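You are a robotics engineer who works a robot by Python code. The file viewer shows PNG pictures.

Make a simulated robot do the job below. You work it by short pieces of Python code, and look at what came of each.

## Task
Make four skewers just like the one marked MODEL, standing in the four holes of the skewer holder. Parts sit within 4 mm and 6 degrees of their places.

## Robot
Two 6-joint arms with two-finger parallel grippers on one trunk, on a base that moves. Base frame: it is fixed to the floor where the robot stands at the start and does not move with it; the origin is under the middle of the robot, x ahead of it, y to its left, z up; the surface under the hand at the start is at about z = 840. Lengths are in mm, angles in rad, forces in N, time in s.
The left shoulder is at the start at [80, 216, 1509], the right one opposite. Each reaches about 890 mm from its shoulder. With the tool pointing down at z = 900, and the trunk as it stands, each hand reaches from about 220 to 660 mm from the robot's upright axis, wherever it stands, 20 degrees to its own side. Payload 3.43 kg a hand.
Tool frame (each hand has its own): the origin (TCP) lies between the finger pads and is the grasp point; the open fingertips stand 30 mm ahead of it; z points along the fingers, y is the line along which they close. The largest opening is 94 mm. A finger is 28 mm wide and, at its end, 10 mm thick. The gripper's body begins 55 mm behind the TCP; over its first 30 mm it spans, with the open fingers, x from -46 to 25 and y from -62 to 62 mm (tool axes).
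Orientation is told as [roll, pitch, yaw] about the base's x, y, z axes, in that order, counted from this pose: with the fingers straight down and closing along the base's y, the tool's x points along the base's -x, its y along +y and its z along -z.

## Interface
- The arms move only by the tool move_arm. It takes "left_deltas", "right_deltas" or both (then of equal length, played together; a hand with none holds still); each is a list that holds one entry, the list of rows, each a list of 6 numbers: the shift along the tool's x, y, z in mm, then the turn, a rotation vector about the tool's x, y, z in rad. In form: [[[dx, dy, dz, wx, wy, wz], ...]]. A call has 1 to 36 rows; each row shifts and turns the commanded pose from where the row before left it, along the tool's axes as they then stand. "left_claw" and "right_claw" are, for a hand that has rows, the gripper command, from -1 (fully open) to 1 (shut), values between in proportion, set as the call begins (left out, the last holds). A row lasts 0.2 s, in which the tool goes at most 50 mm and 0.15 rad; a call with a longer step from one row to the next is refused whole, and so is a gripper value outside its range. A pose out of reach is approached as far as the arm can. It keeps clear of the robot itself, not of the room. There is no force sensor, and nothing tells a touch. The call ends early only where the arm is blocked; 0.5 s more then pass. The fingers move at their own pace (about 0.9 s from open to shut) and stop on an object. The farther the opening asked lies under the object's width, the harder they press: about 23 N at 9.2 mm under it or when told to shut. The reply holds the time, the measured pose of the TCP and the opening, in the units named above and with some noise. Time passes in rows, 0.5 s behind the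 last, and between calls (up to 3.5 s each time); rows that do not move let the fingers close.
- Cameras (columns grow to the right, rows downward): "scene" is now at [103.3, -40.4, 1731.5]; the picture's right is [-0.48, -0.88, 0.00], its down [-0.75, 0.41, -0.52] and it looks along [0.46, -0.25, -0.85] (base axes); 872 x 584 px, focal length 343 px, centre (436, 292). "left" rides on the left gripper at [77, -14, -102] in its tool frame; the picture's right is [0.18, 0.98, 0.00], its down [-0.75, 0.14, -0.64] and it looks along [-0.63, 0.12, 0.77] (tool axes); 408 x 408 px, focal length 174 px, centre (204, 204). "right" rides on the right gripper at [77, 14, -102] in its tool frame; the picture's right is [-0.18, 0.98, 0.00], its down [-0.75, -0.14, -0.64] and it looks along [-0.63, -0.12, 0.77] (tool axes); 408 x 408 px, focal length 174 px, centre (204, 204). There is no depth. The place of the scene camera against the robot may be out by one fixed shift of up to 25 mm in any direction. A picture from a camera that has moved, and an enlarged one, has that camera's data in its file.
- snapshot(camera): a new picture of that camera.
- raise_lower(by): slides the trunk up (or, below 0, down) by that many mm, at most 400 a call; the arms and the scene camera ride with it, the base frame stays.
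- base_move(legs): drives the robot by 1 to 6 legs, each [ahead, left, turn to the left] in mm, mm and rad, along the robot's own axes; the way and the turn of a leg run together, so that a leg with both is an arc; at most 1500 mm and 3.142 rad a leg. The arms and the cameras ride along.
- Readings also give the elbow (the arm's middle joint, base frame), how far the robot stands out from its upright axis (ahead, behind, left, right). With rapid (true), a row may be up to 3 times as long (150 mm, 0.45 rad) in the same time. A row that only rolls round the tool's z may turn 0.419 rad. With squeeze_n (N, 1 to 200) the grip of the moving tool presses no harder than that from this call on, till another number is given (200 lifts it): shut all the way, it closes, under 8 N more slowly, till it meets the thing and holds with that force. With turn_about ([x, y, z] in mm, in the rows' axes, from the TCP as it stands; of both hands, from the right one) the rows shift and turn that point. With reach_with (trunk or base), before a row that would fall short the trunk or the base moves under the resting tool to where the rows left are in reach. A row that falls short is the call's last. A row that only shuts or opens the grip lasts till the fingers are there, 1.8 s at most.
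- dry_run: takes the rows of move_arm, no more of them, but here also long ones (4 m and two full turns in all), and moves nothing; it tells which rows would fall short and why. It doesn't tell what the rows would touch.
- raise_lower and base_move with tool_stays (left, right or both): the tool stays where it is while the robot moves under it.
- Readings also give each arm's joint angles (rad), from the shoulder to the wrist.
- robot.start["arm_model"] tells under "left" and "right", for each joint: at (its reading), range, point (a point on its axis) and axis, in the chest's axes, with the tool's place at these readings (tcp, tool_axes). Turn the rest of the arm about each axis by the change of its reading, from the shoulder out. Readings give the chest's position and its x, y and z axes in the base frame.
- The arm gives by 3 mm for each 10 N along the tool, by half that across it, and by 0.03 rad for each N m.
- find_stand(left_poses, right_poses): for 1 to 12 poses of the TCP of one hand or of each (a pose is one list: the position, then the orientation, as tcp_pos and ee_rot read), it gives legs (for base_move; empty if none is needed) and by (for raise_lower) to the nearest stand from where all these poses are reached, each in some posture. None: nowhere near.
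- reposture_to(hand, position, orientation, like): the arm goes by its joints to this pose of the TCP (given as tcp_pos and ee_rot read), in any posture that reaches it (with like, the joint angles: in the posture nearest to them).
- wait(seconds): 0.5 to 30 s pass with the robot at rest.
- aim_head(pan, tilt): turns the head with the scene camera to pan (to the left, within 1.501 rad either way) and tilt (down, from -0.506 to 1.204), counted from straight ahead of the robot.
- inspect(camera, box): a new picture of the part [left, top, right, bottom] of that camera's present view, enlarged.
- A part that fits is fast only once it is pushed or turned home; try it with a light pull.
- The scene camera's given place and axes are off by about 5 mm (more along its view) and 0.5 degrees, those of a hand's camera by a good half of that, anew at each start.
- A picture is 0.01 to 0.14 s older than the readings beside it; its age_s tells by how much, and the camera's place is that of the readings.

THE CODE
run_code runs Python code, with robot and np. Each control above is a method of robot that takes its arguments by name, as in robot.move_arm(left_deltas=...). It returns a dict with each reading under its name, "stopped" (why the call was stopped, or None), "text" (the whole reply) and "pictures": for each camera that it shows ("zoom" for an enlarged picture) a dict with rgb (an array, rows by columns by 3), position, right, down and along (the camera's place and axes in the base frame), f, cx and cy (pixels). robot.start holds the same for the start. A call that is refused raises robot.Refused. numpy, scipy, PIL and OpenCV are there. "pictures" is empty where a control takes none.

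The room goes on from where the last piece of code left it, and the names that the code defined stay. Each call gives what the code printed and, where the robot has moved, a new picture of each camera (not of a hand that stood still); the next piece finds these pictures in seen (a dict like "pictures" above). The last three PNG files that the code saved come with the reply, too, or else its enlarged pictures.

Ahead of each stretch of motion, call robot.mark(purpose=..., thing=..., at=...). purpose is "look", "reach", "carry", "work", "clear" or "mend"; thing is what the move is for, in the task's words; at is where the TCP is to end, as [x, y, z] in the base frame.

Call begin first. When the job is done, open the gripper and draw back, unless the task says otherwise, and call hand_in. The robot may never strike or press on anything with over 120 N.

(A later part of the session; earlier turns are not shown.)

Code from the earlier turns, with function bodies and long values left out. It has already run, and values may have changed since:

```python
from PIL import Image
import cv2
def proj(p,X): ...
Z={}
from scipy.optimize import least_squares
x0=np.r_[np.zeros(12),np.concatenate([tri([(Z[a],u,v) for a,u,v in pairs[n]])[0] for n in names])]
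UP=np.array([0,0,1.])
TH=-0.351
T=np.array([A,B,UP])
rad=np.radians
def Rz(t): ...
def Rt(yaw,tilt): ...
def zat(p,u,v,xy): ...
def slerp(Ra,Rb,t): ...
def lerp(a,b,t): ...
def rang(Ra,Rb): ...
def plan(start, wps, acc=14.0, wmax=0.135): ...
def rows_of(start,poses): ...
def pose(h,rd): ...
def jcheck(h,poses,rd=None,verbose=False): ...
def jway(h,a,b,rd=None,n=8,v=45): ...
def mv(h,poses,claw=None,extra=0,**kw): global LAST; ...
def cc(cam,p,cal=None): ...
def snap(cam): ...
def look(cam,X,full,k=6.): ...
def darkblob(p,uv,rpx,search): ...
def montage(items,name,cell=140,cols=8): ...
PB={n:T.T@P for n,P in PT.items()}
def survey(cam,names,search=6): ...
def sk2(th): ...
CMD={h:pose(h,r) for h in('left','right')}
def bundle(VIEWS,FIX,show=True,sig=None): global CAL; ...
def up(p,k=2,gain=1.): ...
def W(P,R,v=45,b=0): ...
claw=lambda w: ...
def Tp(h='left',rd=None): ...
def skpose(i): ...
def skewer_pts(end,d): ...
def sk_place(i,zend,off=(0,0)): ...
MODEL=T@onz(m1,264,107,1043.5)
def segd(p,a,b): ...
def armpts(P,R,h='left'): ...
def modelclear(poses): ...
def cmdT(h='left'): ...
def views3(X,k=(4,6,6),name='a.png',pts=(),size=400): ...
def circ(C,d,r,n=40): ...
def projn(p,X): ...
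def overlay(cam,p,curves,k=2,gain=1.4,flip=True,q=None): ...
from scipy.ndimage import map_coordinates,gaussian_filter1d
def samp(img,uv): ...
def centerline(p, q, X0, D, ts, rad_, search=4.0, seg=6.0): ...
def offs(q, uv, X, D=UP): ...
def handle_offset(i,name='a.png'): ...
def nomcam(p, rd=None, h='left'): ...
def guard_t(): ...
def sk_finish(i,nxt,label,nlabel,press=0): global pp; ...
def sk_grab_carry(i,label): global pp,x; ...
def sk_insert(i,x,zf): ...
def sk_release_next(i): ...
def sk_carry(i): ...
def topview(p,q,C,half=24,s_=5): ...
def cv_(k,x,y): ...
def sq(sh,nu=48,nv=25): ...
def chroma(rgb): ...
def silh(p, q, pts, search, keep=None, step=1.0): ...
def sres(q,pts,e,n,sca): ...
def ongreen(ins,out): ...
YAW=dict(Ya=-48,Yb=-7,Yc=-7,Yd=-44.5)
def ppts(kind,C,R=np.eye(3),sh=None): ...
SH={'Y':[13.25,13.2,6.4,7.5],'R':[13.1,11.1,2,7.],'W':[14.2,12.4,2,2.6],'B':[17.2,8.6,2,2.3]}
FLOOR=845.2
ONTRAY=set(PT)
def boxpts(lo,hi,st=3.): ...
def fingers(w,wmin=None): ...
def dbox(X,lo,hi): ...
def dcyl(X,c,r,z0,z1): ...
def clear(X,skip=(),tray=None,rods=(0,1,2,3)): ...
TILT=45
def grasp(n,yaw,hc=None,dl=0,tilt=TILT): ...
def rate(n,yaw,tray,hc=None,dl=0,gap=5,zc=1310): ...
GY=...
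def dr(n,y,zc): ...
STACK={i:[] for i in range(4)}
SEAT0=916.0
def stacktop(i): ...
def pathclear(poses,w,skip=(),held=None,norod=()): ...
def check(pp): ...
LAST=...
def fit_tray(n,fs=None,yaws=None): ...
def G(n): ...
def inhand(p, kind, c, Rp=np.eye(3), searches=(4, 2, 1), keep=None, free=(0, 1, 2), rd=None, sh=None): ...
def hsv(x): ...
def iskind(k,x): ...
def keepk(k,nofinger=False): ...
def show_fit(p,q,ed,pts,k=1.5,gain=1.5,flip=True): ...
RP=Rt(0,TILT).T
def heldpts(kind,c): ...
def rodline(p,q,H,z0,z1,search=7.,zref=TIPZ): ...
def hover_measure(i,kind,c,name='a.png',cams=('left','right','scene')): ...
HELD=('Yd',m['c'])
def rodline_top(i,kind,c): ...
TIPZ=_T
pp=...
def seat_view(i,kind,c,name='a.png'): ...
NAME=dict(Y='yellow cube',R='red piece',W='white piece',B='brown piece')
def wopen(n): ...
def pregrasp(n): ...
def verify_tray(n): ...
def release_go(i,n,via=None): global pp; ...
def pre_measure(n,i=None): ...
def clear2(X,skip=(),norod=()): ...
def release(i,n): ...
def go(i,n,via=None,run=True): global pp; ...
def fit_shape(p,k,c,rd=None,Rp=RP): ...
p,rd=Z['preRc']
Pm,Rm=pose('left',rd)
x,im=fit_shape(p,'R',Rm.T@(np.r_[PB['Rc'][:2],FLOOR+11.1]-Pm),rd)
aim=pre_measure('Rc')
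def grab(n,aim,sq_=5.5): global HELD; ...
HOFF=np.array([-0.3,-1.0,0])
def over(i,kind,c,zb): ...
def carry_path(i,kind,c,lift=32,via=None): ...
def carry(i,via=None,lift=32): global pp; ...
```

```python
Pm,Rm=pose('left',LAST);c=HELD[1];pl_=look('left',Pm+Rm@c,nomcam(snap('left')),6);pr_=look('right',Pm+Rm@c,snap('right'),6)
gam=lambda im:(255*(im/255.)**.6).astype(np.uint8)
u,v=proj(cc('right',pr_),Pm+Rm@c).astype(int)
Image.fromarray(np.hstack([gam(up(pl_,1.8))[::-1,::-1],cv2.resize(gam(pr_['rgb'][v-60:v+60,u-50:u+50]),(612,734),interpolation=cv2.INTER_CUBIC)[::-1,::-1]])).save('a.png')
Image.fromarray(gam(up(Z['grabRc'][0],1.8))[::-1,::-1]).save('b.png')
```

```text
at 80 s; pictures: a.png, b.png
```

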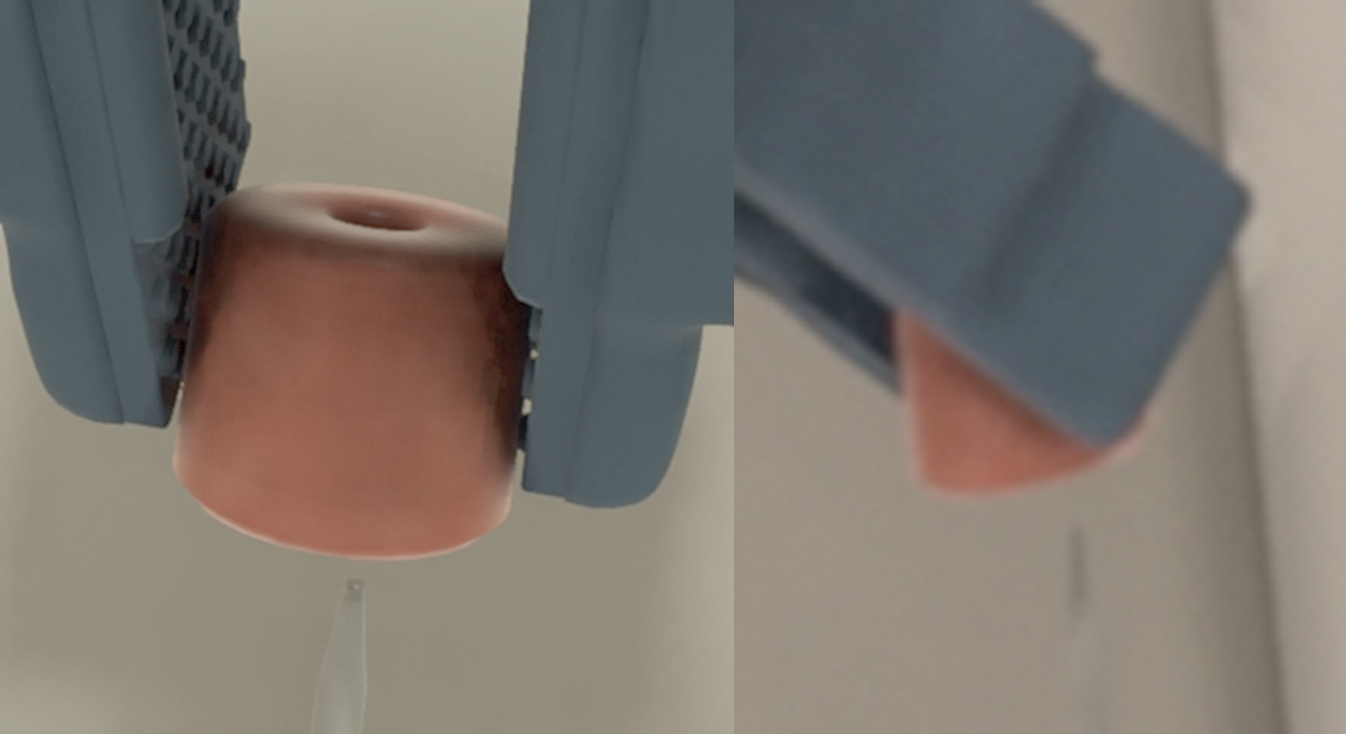

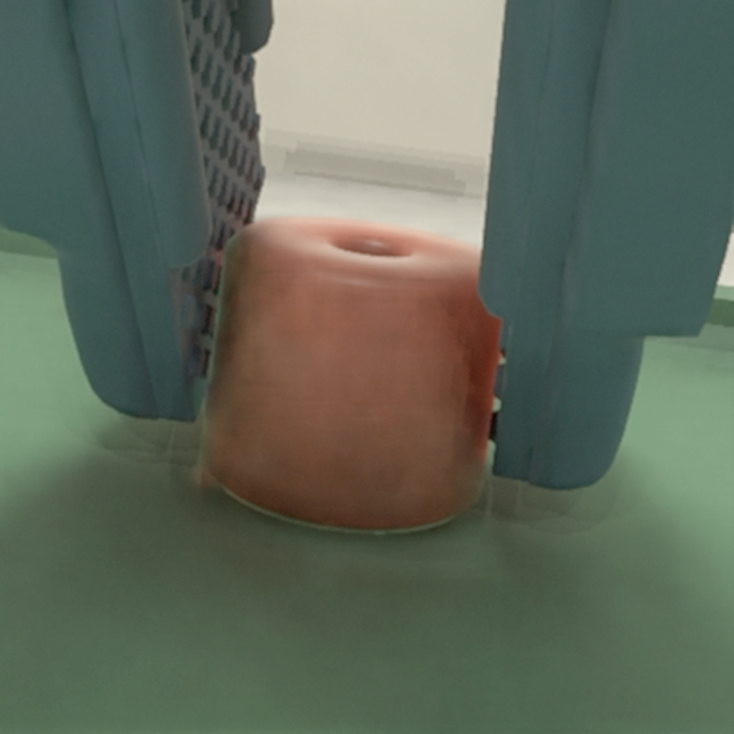

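```python
def silh(p,q,pts,search,keep=None,step=1.0):
    uv=projn(q,pts);hull=cv2.convexHull(uv.astype(np.float32))[:,0].astype(float);c=hull.mean(0);X=pts.mean(0);sca=q['f']/((X-q['position'])@q['along'])
    h2=np.vstack([hull,hull[:1]]);L=np.r_[0,np.cumsum(np.linalg.norm(np.diff(h2,axis=0),axis=1))];t=np.arange(0,L[-1],max(2,step*sca))
    f=lambda t:np.stack([np.interp(t%L[-1],L,h2[:,0]),np.interp(t%L[-1],L,h2[:,1])],-1)
    m=f(t);tg=f(t+.8*sca)-f(t-.8*sca);tg/=np.linalg.norm(tg,axis=1)[:,None];n=np.stack([tg[:,1],-tg[:,0]],-1);n*=np.sign(((m-c)*n).sum(1))[:,None]
    pin=max(4,2.2*sca);pout=max(3.5,.9*sca);ss=np.arange(-search*sca-pin-3,search*sca+pin+3,.25);img=p['rgb'].astype(np.float32)
    G=m[:,None,None]+ss[None,:,None,None]*n[:,None,None]+np.linspace(-.5,.5,5)[None,None,:,None]*max(3,1.*sca)*tg[:,None,None]
    pr=samp(img,G).mean(2);sg=max(.9,.13*sca)/.25;sp=np.sqrt(pr+6);ch=sp-sp.mean(2,keepdims=True)*.5
    g=np.linalg.norm(gaussian_filter1d(ch,sg,axis=1,order=1),axis=2)*sg/5
    ins=np.roll(pr,int(pin/.25),1);out=np.roll(pr,-int(pout/.25),1);ok=(np.abs(ss)<=search*sca)[None,:]&np.ones(g.shape,bool)
    ok&=(g>=np.roll(g,1,1))&(g>=np.roll(g,-1,1))
    if keep: ok&=keep(ins,out)
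    i=np.where(ok,g,0).argmax(1);ar=np.arange(len(m));st=np.where(ok,g,0)[ar,i];e=m+ss[i][:,None]*n
    good=(st>.015)&(e.min(1)>4)&(e[:,0]<img.shape[1]-4)&(e[:,1]<img.shape[0]-4)
    return e[good],n[good],sca
def iskind(k,x):
    h=hsv(x);H,S_,V=h[...,0],h[...,1],h[...,2]
    if k=='Y': return (H>28)&(H<68)&(S_>.55)
    if k=='R': return ((H<26)|(H>345))&(S_>.36)
    if k=='B': return ((H<42)|(H>350))&(S_>.40)
    if k=='W': return (S_<.45)&((H<110)|(S_<.1))&(V>.15)
def keepk(k,nofinger=False):
    def f(ins,out):
        m=iskind(k,ins)
        if k!='W': m&=~iskind(k,out)
        if nofinger: h=hsv(out);m&=~(((h[...,0]>160)&(h[...,0]<330)&(h[...,1]>.08))|(h[...,2]<.13))
        return m
    return f
m=hover_measure(3,'R',HELD[1])
```

```text
left: dir [-0.1  1. ] part-rod 2.06 (part 1.11, rod -0.95, slope -0.004, score 1.01) edges 55 med 0.11 part z 1060.7
right: dir [-0.87  0.49] part-rod 2.72 (part 2.97, rod 0.25, slope -0.002, score 0.95) edges 23 med 0.07 part z 1062.0
scene: dir [-0.58  0.81] part-rod 3.14 (part 3.04, rod -0.10, slope 0.000, score 1.02) edges 35 med 0.02 part z 1061.8
offset a,b [-2.17  1.88] resid [ 0.02  0.09 -0.35] rod lean [-0.75 -3.93] in hand [ 7.85  0.79 24.67]
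at 80 s; pictures: a.png
```

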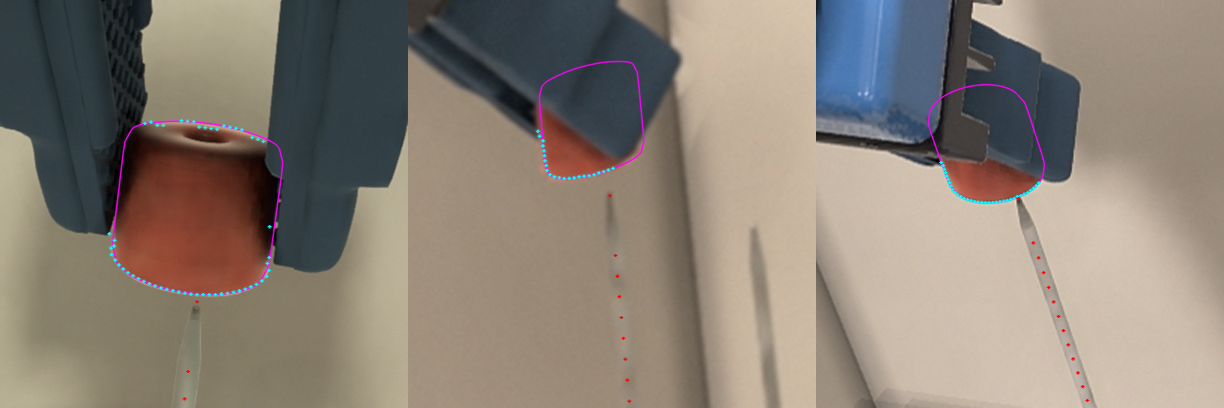

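```python
def thread(i,m,dz=0.3,x=None):
    global HELD,TIPZ
    n,c=HELD;k=n[0];c=m['c']*[1,0,1]+[0,.4,0];HELD=(n,c);x=(m['x'] if x is None else np.array(x))-[.35,.6];assert np.linalg.norm(x)<4.5
    P0,R0_=cmdT();Ph=P0-[x[0],x[1],0];z1=over(i,k,c,TIPZ-min(2*SH[k][1]+7,31))[0][2]
    r=mv('left',plan(CMD['left'],[W(Ph+[0,0,-2.],R0_,4,1.5),W(Ph+[0,0,-16],R0_,5,0),W(np.r_[Ph[:2],z1],R0_,10)]))
    Pm,Rm=pose('left',LAST);_T=TIPZ;TIPZ=(Pm+Rm@c)[2]-SH[k][1]+2
    try: m2=hover_measure(i,k,c,'t.png')
    finally: TIPZ=_T
    dc=m2['c']-c;x2=m2.get('x');vert=(RP.T@dc)[2];print('slip up',round(vert,2))
    if x2 is None or np.abs(x2).max()>1.8 or abs(vert)>1.5: print('CHECK');return False
    seat(i,np.clip(x2,-1,1),m2['k'],dz);return True
def seat(i,x2,kk=(0,0),dz=0.3):
    n,c=HELD;k=n[0];P0,R0_=cmdT();zs=over(i,k,c,stacktop(i)+dz)[0][2];L=P0[2]-zs;xy=P0[:2]-.8*np.array(x2);xy2=xy-np.clip(kk,-.01,.01)*L*.7
    wps=[W(np.r_[xy,P0[2]-min(14,L/3)],R0_,14,4),W(np.r_[xy2,zs+min(9,L/3)],R0_,22,0),W(np.r_[xy2,zs],R0_,6)]
    r=mv('left',plan(CMD['left'],wps));seat_view(i,k,c)
ok=thread(3,m,x=[-2.15,1.75])
```

```text
t=81.7 stopped=None tcpT=[ 878.4  376.3 1046.5] err=[-1.4 -0.4 -0.3] rot err(mrad)=[5. 3. 2.] open=25.5 chest=[68.3, -130.9, 1324.8]
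left: dir [-0.12  0.99] part-rod -0.99 (part -2.09, rod -1.10, slope -0.004, score 1.02) edges 56 med 0.14 part z 1023.5
right: dir [-0.87  0.49] part-rod -1.56 (part -2.06, rod -0.50, slope -0.008, score 0.97) edges 25 med 0.11 part z 1024.8
scene: dir [-0.58  0.81] part-rod -1.05 (part -1.80, rod -0.75, slope -0.003, score 1.02) edges 31 med 0.01 part z 1024.6
offset a,b [ 1.23 -0.83] resid [ 0.02  0.09 -0.33] rod lean [ 6.47 -3.06] in hand [ 7.85  0.67 24.62]
slip up 0.04
t=83.3 stopped=None tcpT=[876.8 378.  976.8] err=[-1.9  0.6 -0.1] rot err(mrad)=[6. 3. 3.] open=25.5 chest=[68.3, -130.9, 1324.8]
in hand [ 8.66  0.39 23.25] was [ 7.85  0.4  24.67]
at 83 s; pictures: scene, left, t.png, a.png
```

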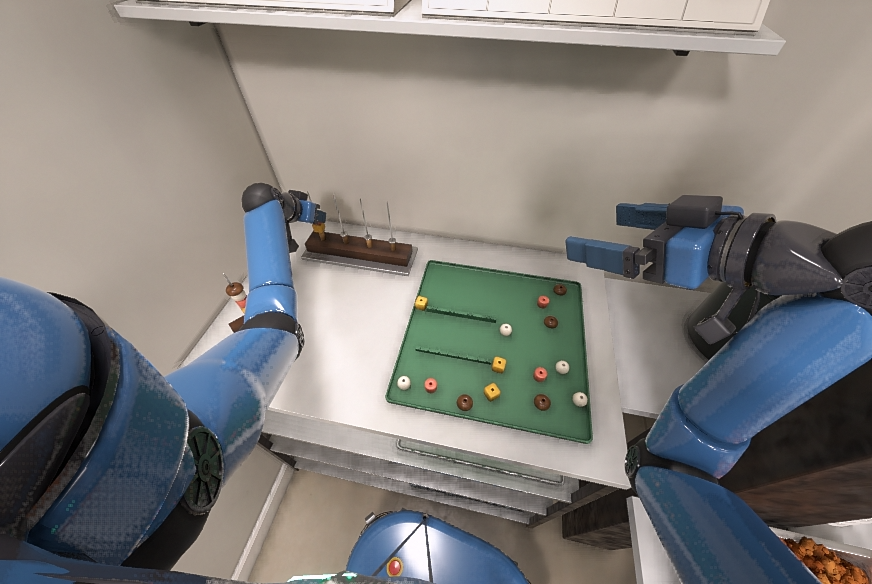

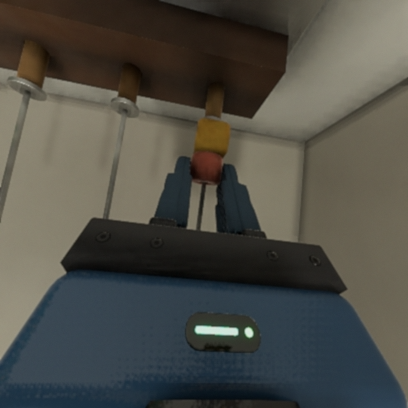

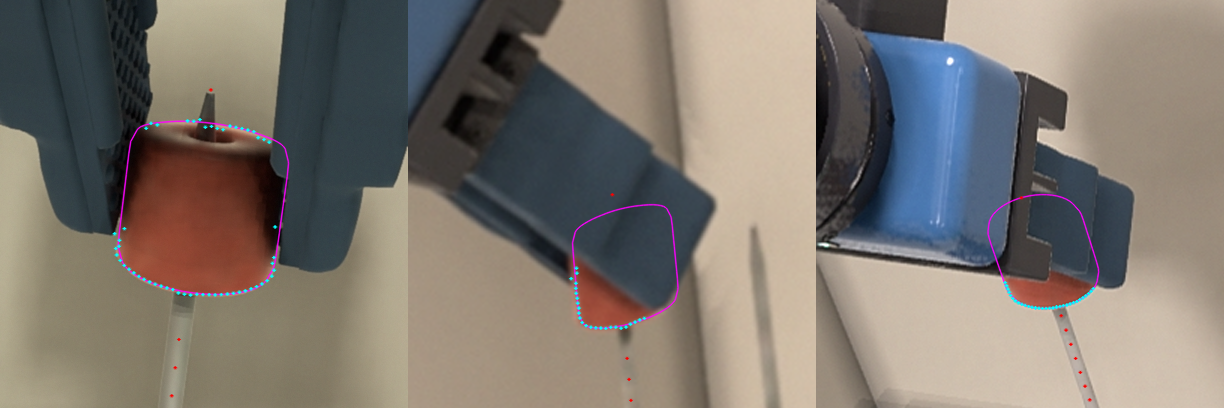

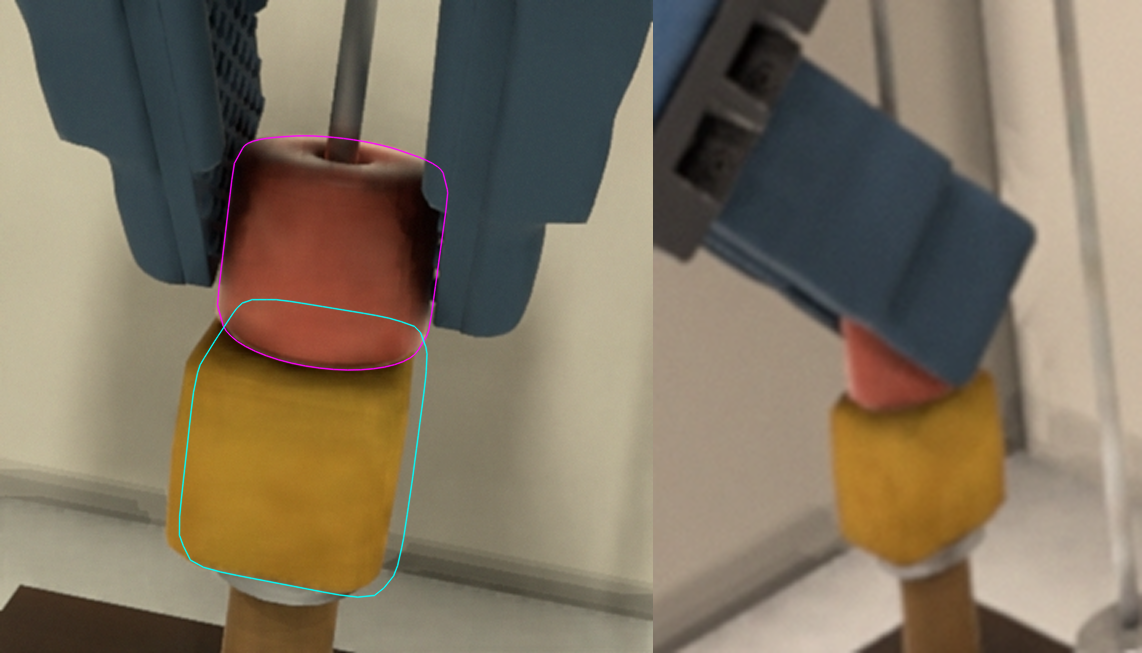

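```python
release(3,'Wd');it=verify_tray('Wd');aim=go(3,'Wd')
if aim is not None:
    p,rd=Z['preWd'];Pm,Rm=pose('left',rd);x,im=fit_shape(p,'W',Rm.T@(np.r_[PB['Wd'][:2],FLOOR+12.4]-Pm),rd);Image.fromarray(im).save('b.png')
```

```text
t=83.9 stopped=None tcpT=[876.3 378.2 976.8] err=[-2.3  0.7 -0.1] rot err(mrad)=[-3.  2.  4.] open=39.8 chest=[68.2, -130.9, 1324.8]
Wd seen at offset [-0.16  0.17]
  clearance per row [5, 8, 22, 33, 52, 69, 75, 90, 74, 62, 59, 56, 58, 57, 49, 43, 44, 35, 30, 14, 8] model 64
  21 rows, min reach margin 75, min joint margin 29.3, max joint step 7
   every row is in reach
t=88.5 stopped=None tcpT=[ 618.5 -284.4  905.6] err=[-3.3  0.6 -2.5] rot err(mrad)=[ 2.  0. -1.] open=39.8 chest=[68.1, -130.9, 1324.8]
Wd: aim offset by reading fw 3.1 left 1.3 up 2.5; by camera fw 2.6 left 1.7 up 2.6; edges 93 med 0.18
  floor-based fw 7.9 -> aim offset [ 3.6  -0.32  0.  ]
W shape [ 0.55 -0.41 14.1  13.54  2.13] med 0.15247187592492073 92
at 89 s; pictures: scene, left, a.png, b.png
```

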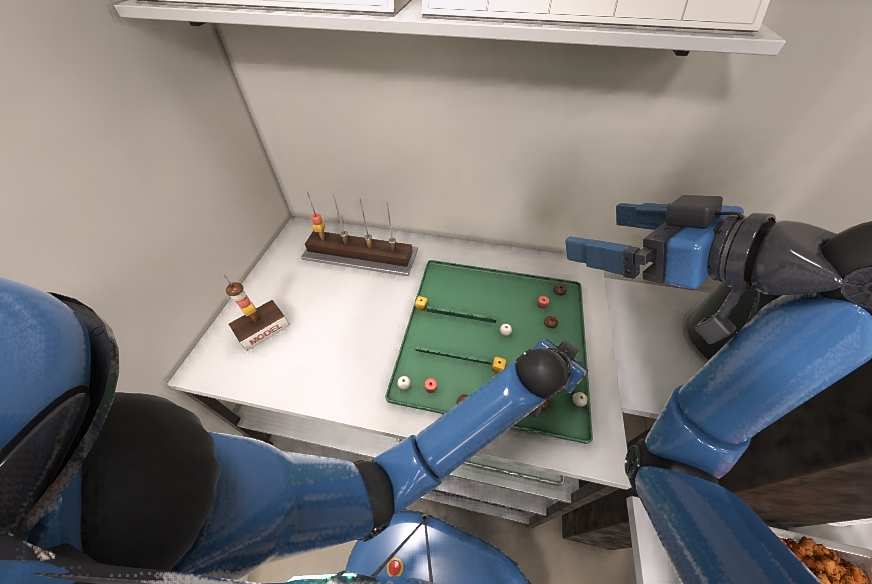

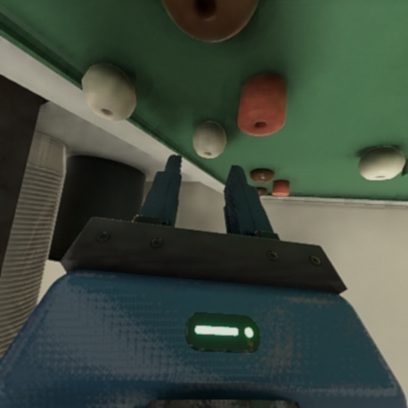

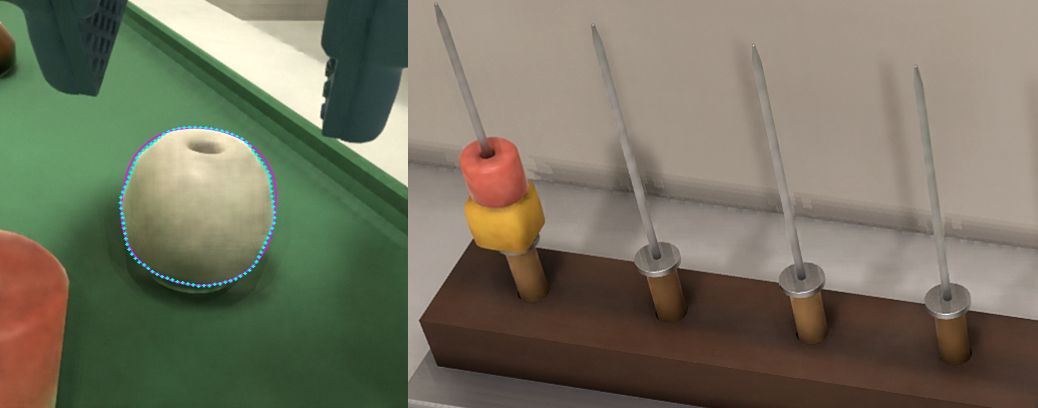

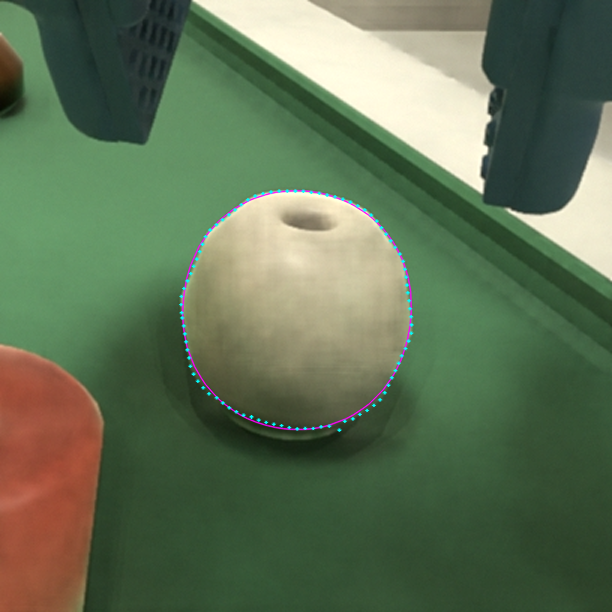

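```python
def pre_measure(n,i=None):
    k=n[0];Pm,Rm=pose('left',LAST);C=np.r_[PB[n][:2],FLOOR+SH[k][1]];c=Rm.T@(C-Pm);Rp=Rm.T@Rz(TH+rad(YAW.get(n,0)))
    p=look('left',C,nomcam(snap('left')),4.5);q=cc('left',nomcam(p));Z['pre'+n]=(p,LAST)
    c1,ed,g=inhand(p,k,c,Rp,(4,2,1),keepk(k,True));Pc,Rc=CMD['left'];fw=Rz(rad(GY[n]))@[1,0,0];lf=Rz(rad(GY[n]))@[0,1,0]
    dread=T@(Pc+Rc@c-C);dcam=T@(Pc+Rc@c1-C);med=np.sqrt(np.median(g.fun**2))*.15
    print(f'{n}: aim offset by reading fw {dread@fw:.1f} left {dread@lf:.1f} up {dread[2]:.1f}; by camera fw {dcam@fw:.1f} left {dcam@lf:.1f} up {dcam[2]:.1f}; edges {len(ed[0])} med {med:.2f}')
    ims=[show_fit(p,q,ed,ppts(k,Pm+Rm@c1,Rm@Rp),1,1.5)]
    if i is not None:
        b=look('scene',PB['H2']*.5+PB['H1']*.5+[0,0,70],snap('scene'),6);ims.append(up(b,1,1.1)[88:496,130:760])
    Image.fromarray(np.hstack(ims)).save('a.png')
    v=T@(Pm+Rm@c1-q['position']);f=.65*(dread@fw)+.35*(dcam@fw);out=dcam+v*(f-dcam@fw)/(v@fw);print('  aim offset',out)
    if len(ed[0])<45 or med>.35 or np.linalg.norm(dcam-dread)>6: print('  DOUBTFUL');return None
    return out
def grab(n,aim,sq_=5.5):
    global HELD
    k=n[0];P,R,c=G(n);P0,R0_=cmdT();Pg=P+aim
    assert np.linalg.norm(aim)<7
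    pp=plan(CMD['left'],[W(np.r_[Pg[:2],P0[2]-6],R,7,4),W(Pg,R,9)]);r=mv('left',pp)
    r=mv('left',[],claw(2*SH[k][0]-sq_),extra=1);w=r['left_opening']
    Pm,Rm=pose('left',LAST);p=look('left',Pm+Rm@c,nomcam(snap('left')),5);q=cc('left',nomcam(p))
    c2,ed,g=inhand(p,k,c,RP,(3,1.5,1),keepk(k,True));print('planned',c,'in hand',c2,'edges',len(ed[0]),'med',round(np.sqrt(np.median(g.fun**2))*.15,2))
    Image.fromarray(show_fit(p,q,ed,ppts(k,Pm+Rm@c2,Rm@RP),1,1.5)).save('g.png');Z['grab'+n]=(p,LAST)
    ok=2*SH[k][0]-4<w<2*SH[k][0]+.5 and np.linalg.norm(c2-c)<5
    v=c2-np.array([77,-14,-102.]);v/=np.linalg.norm(v);c3=c2-v*((c2-c)@v)*.7
    if ok: HELD=(n,c3*[1,0,1]+[0,.4,0]);ONTRAY.discard(n)
    return ok
_sq=sq
def sq(sh,nu=48,nv=25):
    if len(sh)==5:
        P=_sq([sh[0],sh[4],sh[2],sh[3]],nu,nv);P[:,2]=np.clip(P[:,2],-sh[1],sh[1]);a=sh[0]*(1-(sh[1]/sh[4])**sh[3])**(1/sh[3]);t=np.linspace(0,2*np.pi,nu,endpoint=False)
        rim=np.stack([a*np.cos(t),a*np.sin(t),np.full(nu,sh[1])],1);return np.vstack([P,rim,rim*[1,1,-1]])
    return _sq(sh,nu,nv)
SH['W']=[14.15,12.2,2,2.,15.5]
aim=pre_measure('Wd')
if aim is not None and grab('Wd',aim): m=carry(3)
```

```text
Wd: aim offset by reading fw 3.1 left 1.3 up 2.5; by camera fw 5.0 left 2.1 up 0.7; edges 80 med 0.10
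  aim offset [ 4.21 -0.57  1.29]
t=89.8 stopped=None tcpT=[ 622.3 -284.9  878.9] err=[-1.7  0.7 -1.7] rot err(mrad)=[ 2.  0. -1.] open=39.8 chest=[68.1, -131.1, 1324.8]
t=90.5 stopped=None tcpT=[ 622.6 -285.   878.6] err=[-1.5  0.5 -2. ] rot err(mrad)=[ 2.  0. -1.] open=26.6 chest=[68.1, -131.1, 1324.8]
planned [ 7.49 -0.   23.49] in hand [ 7.74  1.12 25.07] edges 72 med 0.1
  clearance per row [21, 31, 30, 45, 40, 49, 68, 75, 86, 91, 102, 105, 83, 76, 59, 49, 39, 28, 15, 5, 5] model 117
  21 rows, min reach margin 95, min joint margin 25.7, max joint step 7
   every row is in reach
t=95.1 stopped=None tcpT=[ 878.4  376.  1085.1] err=[-0.6 -1.8  1. ] rot err(mrad)=[-1. -1. -0.] open=26.6 chest=[68.2, -130.9, 1324.8]
left: dir [-0.12  0.99] part-rod -1.80 (part -2.35, rod -0.55, slope -0.005, score 1.01) edges 61 med 0.05 part z 1060.9
right: dir [-0.87  0.49] part-rod -0.04 (part 0.16, rod 0.20, slope -0.004, score 0.97) edges 29 med 0.03 part z 1062.3
scene: dir [-0.58  0.81] part-rod -1.11 (part -1.21, rod -0.10, slope 0.000, score 1.02) edges 37 med 0.13 part z 1061.5
offset a,b [-1.   -1.94] resid [-0.01 -0.03  0.12] rod lean [ 0.68 -4.71] in hand [ 6.64  1.11 27.58]
at 95 s; pictures: scene, left, g.png, a.png
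```

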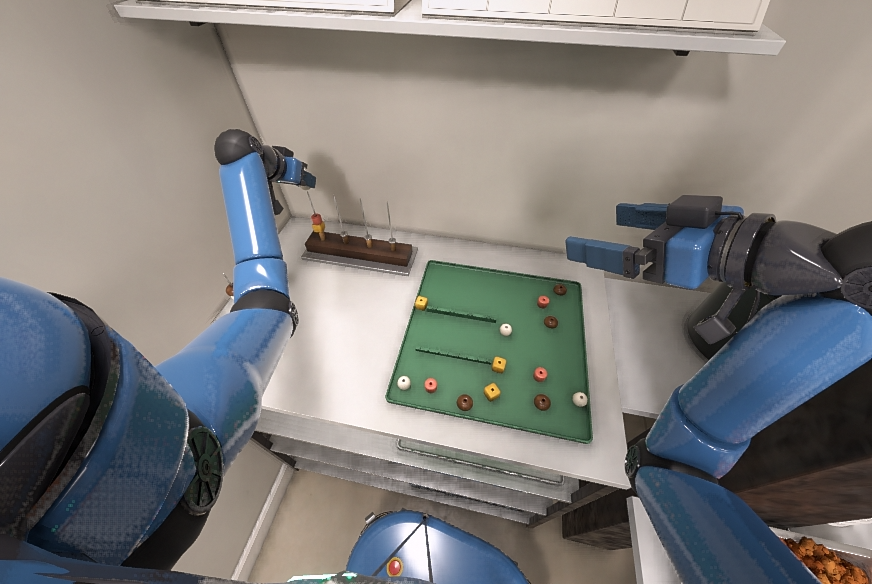

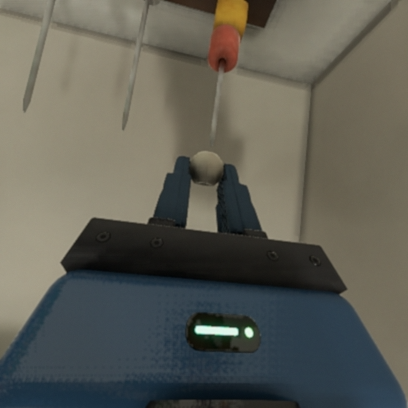

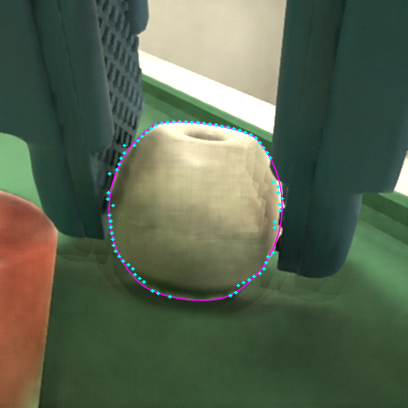

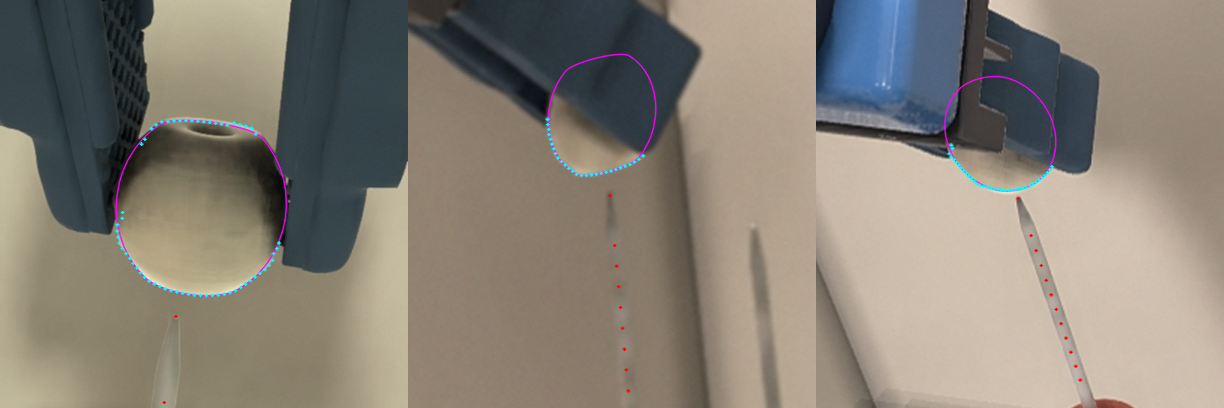

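```python
CAMT=np.array([77,-14,-102.])
def onray(c2,c):
    v=c2-CAMT;v/=np.linalg.norm(v);return c2-v*((c2-c)@v)
# refine the ball's outline against the plain wall
Pm,Rm=pose('left',LAST);c=onray(m['c'],HELD[1]);p=look('left',Pm+Rm@c,nomcam(snap('left')),5);q=cc('left',nomcam(p));C=Pm+Rm@c
v=C-q['position'];v/=np.linalg.norm(v);e1=np.cross(UP,v);e1/=np.linalg.norm(e1);e2=np.cross(v,e1)
f_=lambda x:ppts('W',C+x[0]*e1+x[1]*e2,Rm@RP,[x[2],x[3],2,2,x[4]]);x=np.array([0,0,14.1,12.1,15.2])
for se in(1.5,1):
    ed=silh(p,q,f_(x),se,keepk('W',True));x=least_squares(lambda x:np.r_[sres(q,f_(x),*ed)/.15,(x[2]-14.1)/.2],x,loss='cauchy').x
print(x);SH['W']=[float(x[2]),float(x[3]),2,2.,float(x[4])]
def thread(i,m,dz=0.3,x=None):
    global HELD,TIPZ
    n,c=HELD;k=n[0];c=(.7*onray(m['c'],c)+.3*m['c'])*[1,0,1]+[0,.4,0];HELD=(n,c)
    err=(T@(pose('left',LAST)[0]-CMD['left'][0]))[:2];x=(m['x'] if x is None else np.array(x))-.55*(err-[-1.7,-0.2]);print('correct by',-x);assert np.linalg.norm(x)<4.5
    P0,R0_=cmdT();Ph=P0-[x[0],x[1],0];z1=over(i,k,c,TIPZ-min(2*SH[k][1]+7,31))[0][2]
    r=mv('left',plan(CMD['left'],[W(Ph+[0,0,-2.],R0_,4,1.5),W(Ph+[0,0,-16],R0_,5,0),W(np.r_[Ph[:2],z1],R0_,10)]))
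    Pm,Rm=pose('left',LAST);_T=TIPZ;TIPZ=(Pm+Rm@c)[2]-SH[k][1]+2
    try: m2=hover_measure(i,k,c,'t.png')
    finally: TIPZ=_T
    dc=onray(m2['c'],c)-onray(m['c'],c);x2=m2.get('x');vert=(RP.T@dc)[2];print('slip up',round(vert,2))
    if x2 is None or np.abs(x2).max()>1.8 or abs(vert)>1.5: print('CHECK');return False
    seat(i,np.clip(x2,-1,1),m2['k'],dz);return True
m=hover_measure(3,'W',HELD[1]);ok=thread(3,m)
```

```text
code70:31: RuntimeWarning: invalid value encountered in scalar power
  P=_sq([sh[0],sh[4],sh[2],sh[3]],nu,nv);P[:,2]=np.clip(P[:,2],-sh[1],sh[1]);a=sh[0]*(1-(sh[1]/sh[4])**sh[3])**(1/sh[3]);t=np.linspace(0,2*np.pi,nu,endpoint=False)
[ 0.06 -0.   14.06 11.95 14.79]
left: dir [-0.12  0.99] part-rod -1.75 (part -2.30, rod -0.55, slope -0.005, score 1.01) edges 59 med 0.04 part z 1062.0
right: dir [-0.87  0.49] part-rod -0.09 (part 0.16, rod 0.25, slope -0.001, score 0.99) edges 27 med 0.02 part z 1062.4
scene: dir [-0.58  0.81] part-rod -1.18 (part -1.28, rod -0.10, slope 0.000, score 1.02) edges 37 med 0.09 part z 1062.8
offset a,b [-0.88 -1.87] resid [-0.01 -0.05  0.18] rod lean [-2.56 -5.18] in hand [ 8.46  0.79 24.23]
correct by [1.5  1.01]
t=97.0 stopped=None tcpT=[ 877.4  377.4 1046.6] err=[-3.  -1.4  0.4] rot err(mrad)=[-3.  0.  0.] open=26.6 chest=[68.3, -130.9, 1324.8]
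left: dir [-0.11  0.99] part-rod -0.17 (part -1.17, rod -1.00, slope -0.005, score 1.01) edges 54 med 0.07 part z 1023.6
right: dir [-0.87  0.49] part-rod -0.30 (part 0.00, rod 0.30, slope 0.000, score 0.99) edges 28 med 0.09 part z 1024.3
scene: dir [-0.58  0.81] part-rod -0.84 (part -0.99, rod -0.15, slope 0.000, score 1.02) edges 30 med 0.12 part z 1025.2
offset a,b [ 0.4  -0.16] resid [-0.03 -0.13  0.47] rod lean [-3.61 -5.29] in hand [ 8.56  0.46 24.  ]
slip up 0.01
t=98.2 stopped=None tcpT=[ 877.9  379.5 1000.5] err=[-2.3  0.4  0.3] rot err(mrad)=[-3.  0.  0.] open=26.6 chest=[68.1, -130.9, 1324.8]
in hand [ 8.4   0.66 24.16] was [ 8.43  0.4  24.28]
at 98 s; pictures: scene, left, t.png, a.png
```

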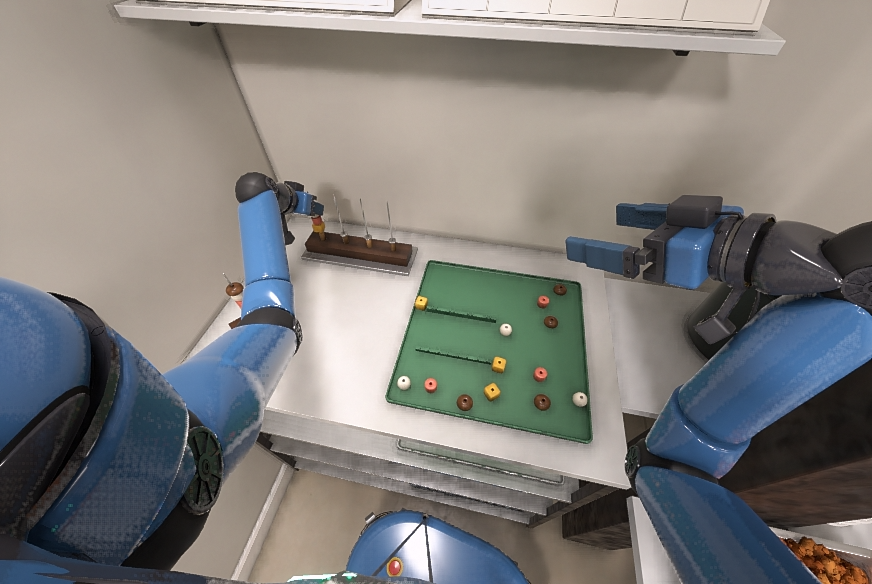

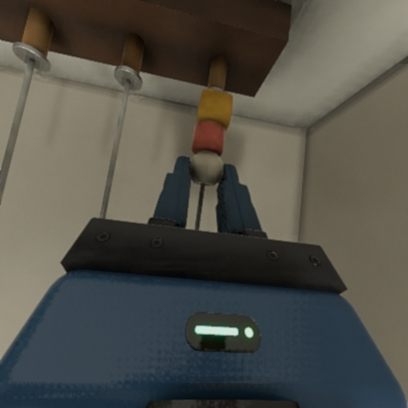

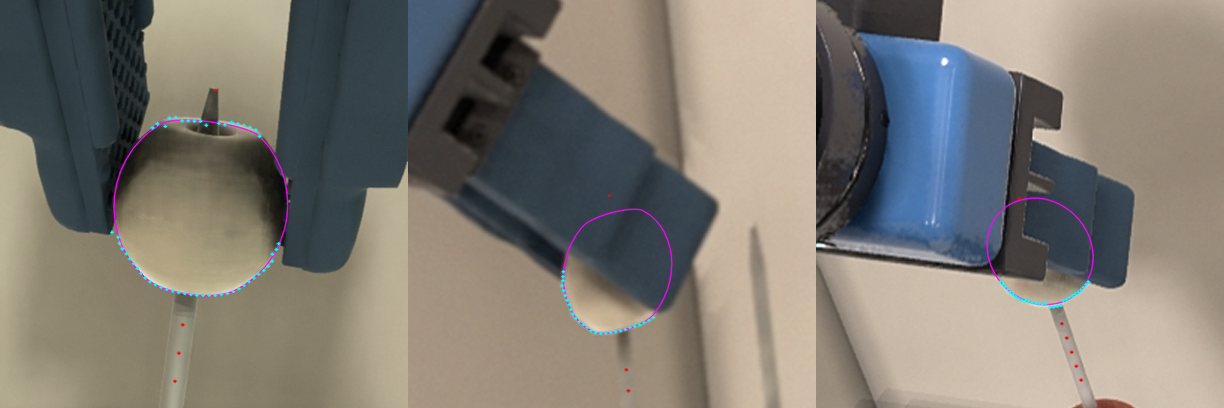

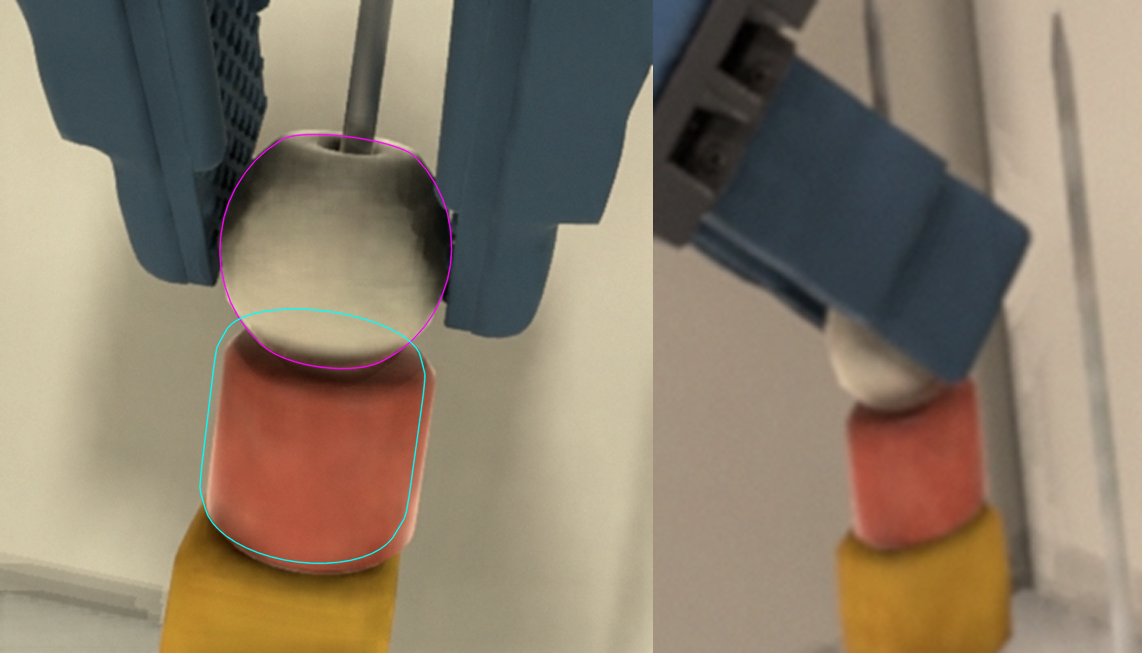

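```python
HT=dict(Y=26.,R=22.,W=24.,B=17.)
def stacktop(i): return SEAT0+sum(HT[n[0]] for n in STACK[i])
TOFF=np.array([2.7,0,0.5])
release(3,'Bc');it=verify_tray('Bc');aim=go(3,'Bc')
if 'preBc' in Z:
    p,rd=Z['preBc'];Pm,Rm=pose('left',rd);x,im=fit_shape(p,'B',Rm.T@(np.r_[PB['Bc'][:2],FLOOR+8.5]-Pm),rd);Image.fromarray(im).save('b.png')
```

```text
t=99.0 stopped=None tcpT=[ 878.2  379.6 1000. ] err=[-2.   0.5 -0.2] rot err(mrad)=[-3.  0.  0.] open=46.0 chest=[68.2, -130.9, 1324.8]
Bc seen at offset [-0.29  0.06]
  clearance per row [9, 11, 21, 24, 38, 47, 47, 55, 61, 79, 79, 75, 73, 64, 63, 56, 37, 31, 15, 9] model 75
  20 rows, min reach margin 80, min joint margin 36.1, max joint step 7
   every row is in reach
t=103.3 stopped=None tcpT=[ 741.5 -265.1  901.9] err=[-2.1  0.9  0.9] rot err(mrad)=[ 1. -3.  6.] open=46.0 chest=[68.3, -130.7, 1324.8]
Bc: aim offset by reading fw 2.1 left -0.4 up -0.9; by camera fw -0.7 left -0.6 up 0.1; edges 50 med 0.13
  aim offset [ 0.95 -0.66 -0.84]
B shape [ 1.01 -0.49 16.8  10.22  1.9 ] med 0.112881343853549 58
at 103 s; pictures: scene, left, a.png, b.png
```

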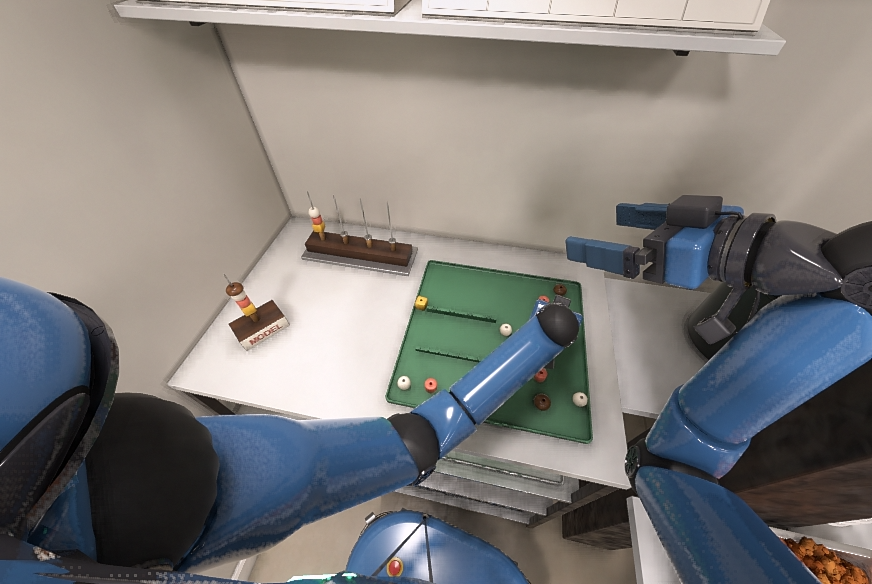

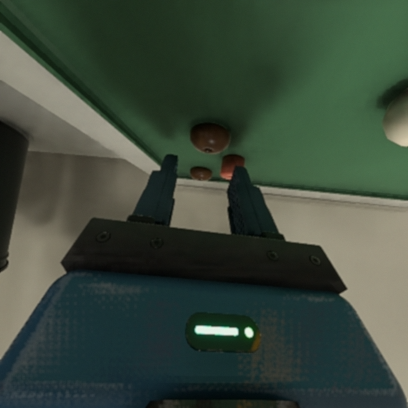

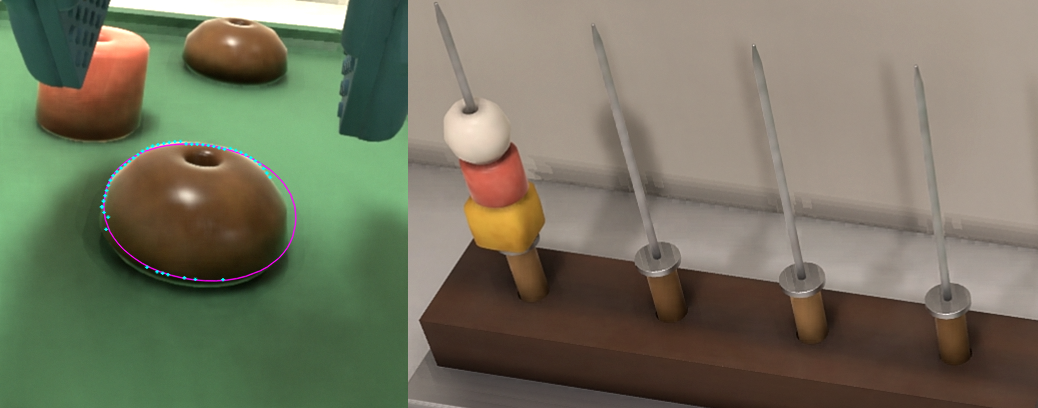

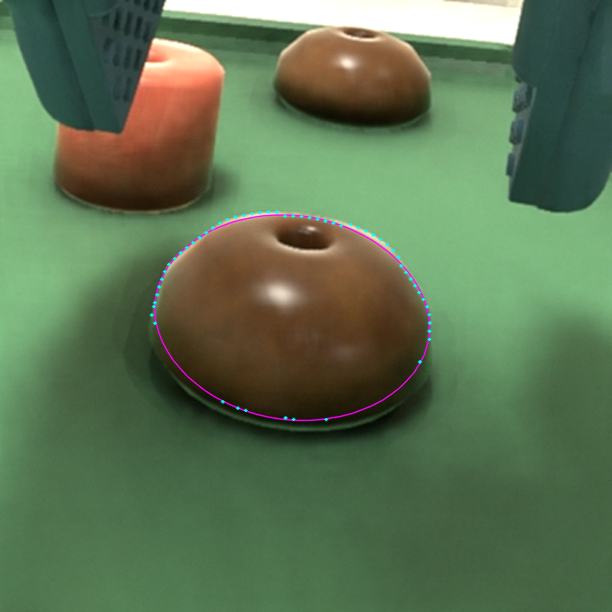

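```python
_sq5=sq
def sq(sh,nu=48,nv=25):
    if len(sh)==6:
        a,c,z0,e,rb,ht=sh;t=np.linspace(0,np.pi/2,max(nv//2,5));k=(np.cos(t)**e+np.sin(t)**e+1e-12)**(-1/e)
        r=np.r_[rb,(rb+3*a)/4,a*k*np.abs(np.cos(t))];z=np.r_[0,z0/2,np.minimum(z0+(ht-z0)*k*np.sin(t),2*c)]-c;u=np.linspace(0,2*np.pi,nu,endpoint=False)
        return np.stack([np.outer(r,np.cos(u)),np.outer(r,np.sin(u)),np.outer(z,np.ones(nu))],-1).reshape(-1,3)
    return _sq5(sh,nu,nv)
Pm,Rm=pose('left',LAST);pB=look('left',PB['Bc']*.6+PB['Bd']*.4,nomcam(snap('left')),5.2);qB=cc('left',nomcam(pB))
im=gam(up(pB,2.6))[::-1,::-1];Image.fromarray(im).save('a.png')
```

```text
at 103 s; pictures: a.png
```

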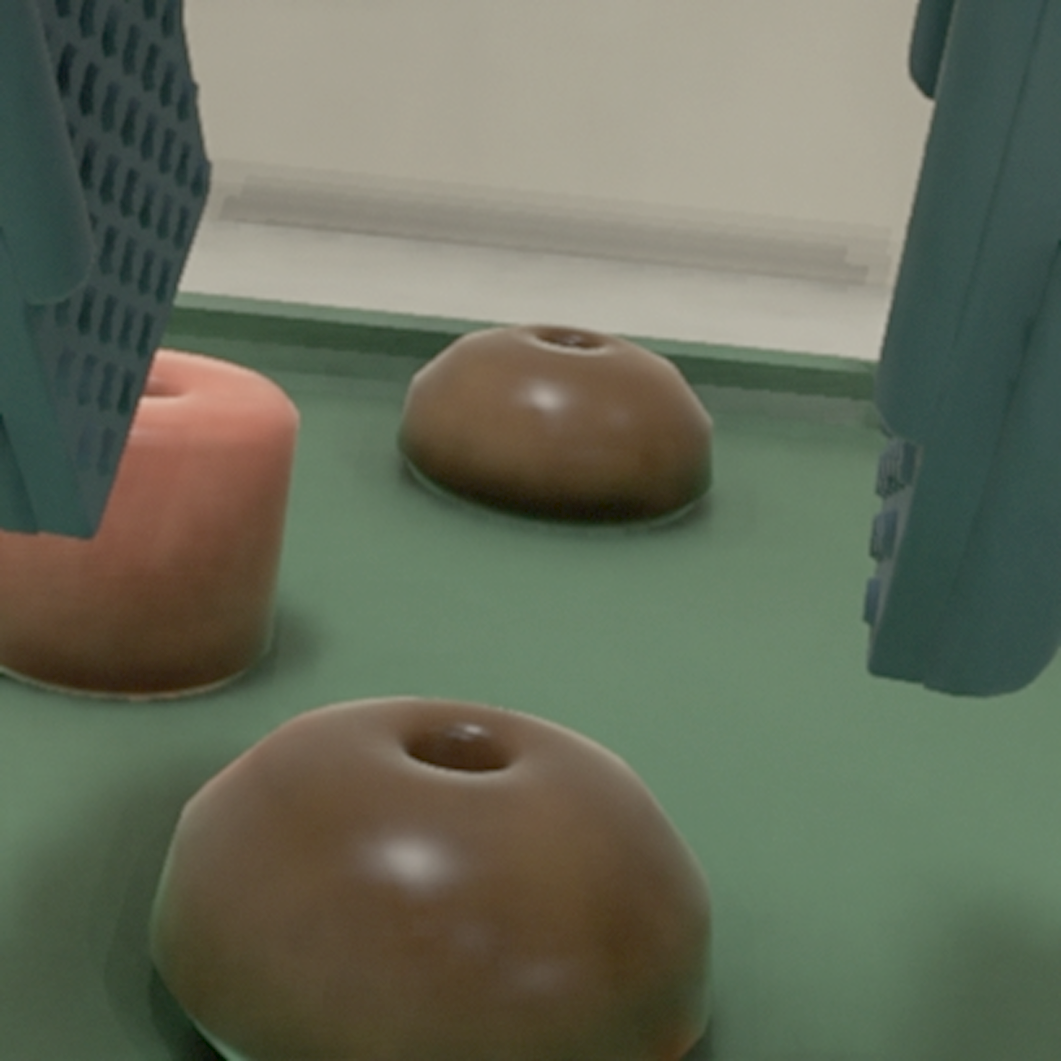

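```python
def revolve(r,z,nu=48):
    u=np.linspace(0,2*np.pi,nu,endpoint=False);return np.stack([np.outer(r,np.cos(u)),np.outer(r,np.sin(u)),np.outer(z,np.ones(nu))],-1).reshape(-1,3)
man={'Bd':[(545,324),(470,332),(440,354),(415,375),(398,432),(404,462),(440,493),(520,520),(600,527),(670,518),(703,499),(712,470),(712,425),(677,368),(612,336)],
'Bc':[(400,697),(320,708),(270,733),(225,768),(185,805),(165,868),(152,925),(158,975),(200,1032),(711,1000),(710,950),(709,895),(640,775),(590,738),(520,712)]}
man={n:(1061-np.array(v,float))/2.6 for n,v in man.items()}
def rs(x):
    o=[];P=revolve(x[:5],np.r_[0,x[5:8],17])
    for j,n in enumerate(man):
        C=np.r_[PB[n][:2],FLOOR];v=C-qB['position'];d=np.linalg.norm(v);v/=d;e1=np.cross(UP,v);e1/=np.linalg.norm(e1);e2=np.cross(v,e1)
        h=cv2.convexHull(projn(qB,P+C+x[8+2*j]*e1+x[9+2*j]*e2).astype(np.float32))
        o+=[cv2.pointPolygonTest(h,(float(a),float(b)),True)*d/qB['f'] for a,b in man[n]]
    return np.r_[np.array(o)/.15,(x[:8]-x0[:8])/2]
x0=np.array([16,17,16,11,5,3.5,9,15,0,0,0,0.]);g=least_squares(rs,x0,diff_step=None,x_scale=1,method='lm',jac='2-point') if False else None
def njac(f,x,h=.03): return np.stack([(f(x+h*e)-f(x-h*e))/(2*h) for e in np.eye(len(x))],1)
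g=least_squares(rs,x0,jac=lambda x:njac(rs,x));print(g.x,np.sqrt(np.mean(g.fun[:30]**2))*.15)
BPROF=(g.x[:5].copy(),np.r_[0,g.x[5:8],17]-8.5)
def sq(sh,nu=48,nv=25):
    if len(sh)==6: return revolve(*BPROF,nu)
    return _sq5(sh,nu,nv)
SH['B']=[float(g.x[1]),8.5,0,0,0,0]
def keepk(k,nofinger=False):
    def f(ins,out):
        m=iskind(k,ins)
        if k=='B': h=hsv(ins);m|=(h[...,0]<70)&(h[...,1]>.4)&(h[...,2]<.35)
        if k!='W': m&=~iskind(k,out)
        if nofinger: h=hsv(out);m&=~(((h[...,0]>160)&(h[...,0]<330)&(h[...,1]>.08))|(h[...,2]<.09))
        return m
    return f
aim=pre_measure('Bc')
```

```text
[14.6  17.31 16.41 12.12  3.2   2.37  9.2  14.02  0.77  1.26  0.83  1.37] 0.06553257448371093
Bc: aim offset by reading fw 2.1 left -0.4 up -0.9; by camera fw 2.6 left 0.6 up 0.1; edges 86 med 0.11
  aim offset [ 2.33 -0.    0.24]
at 103 s; pictures: a.png
```

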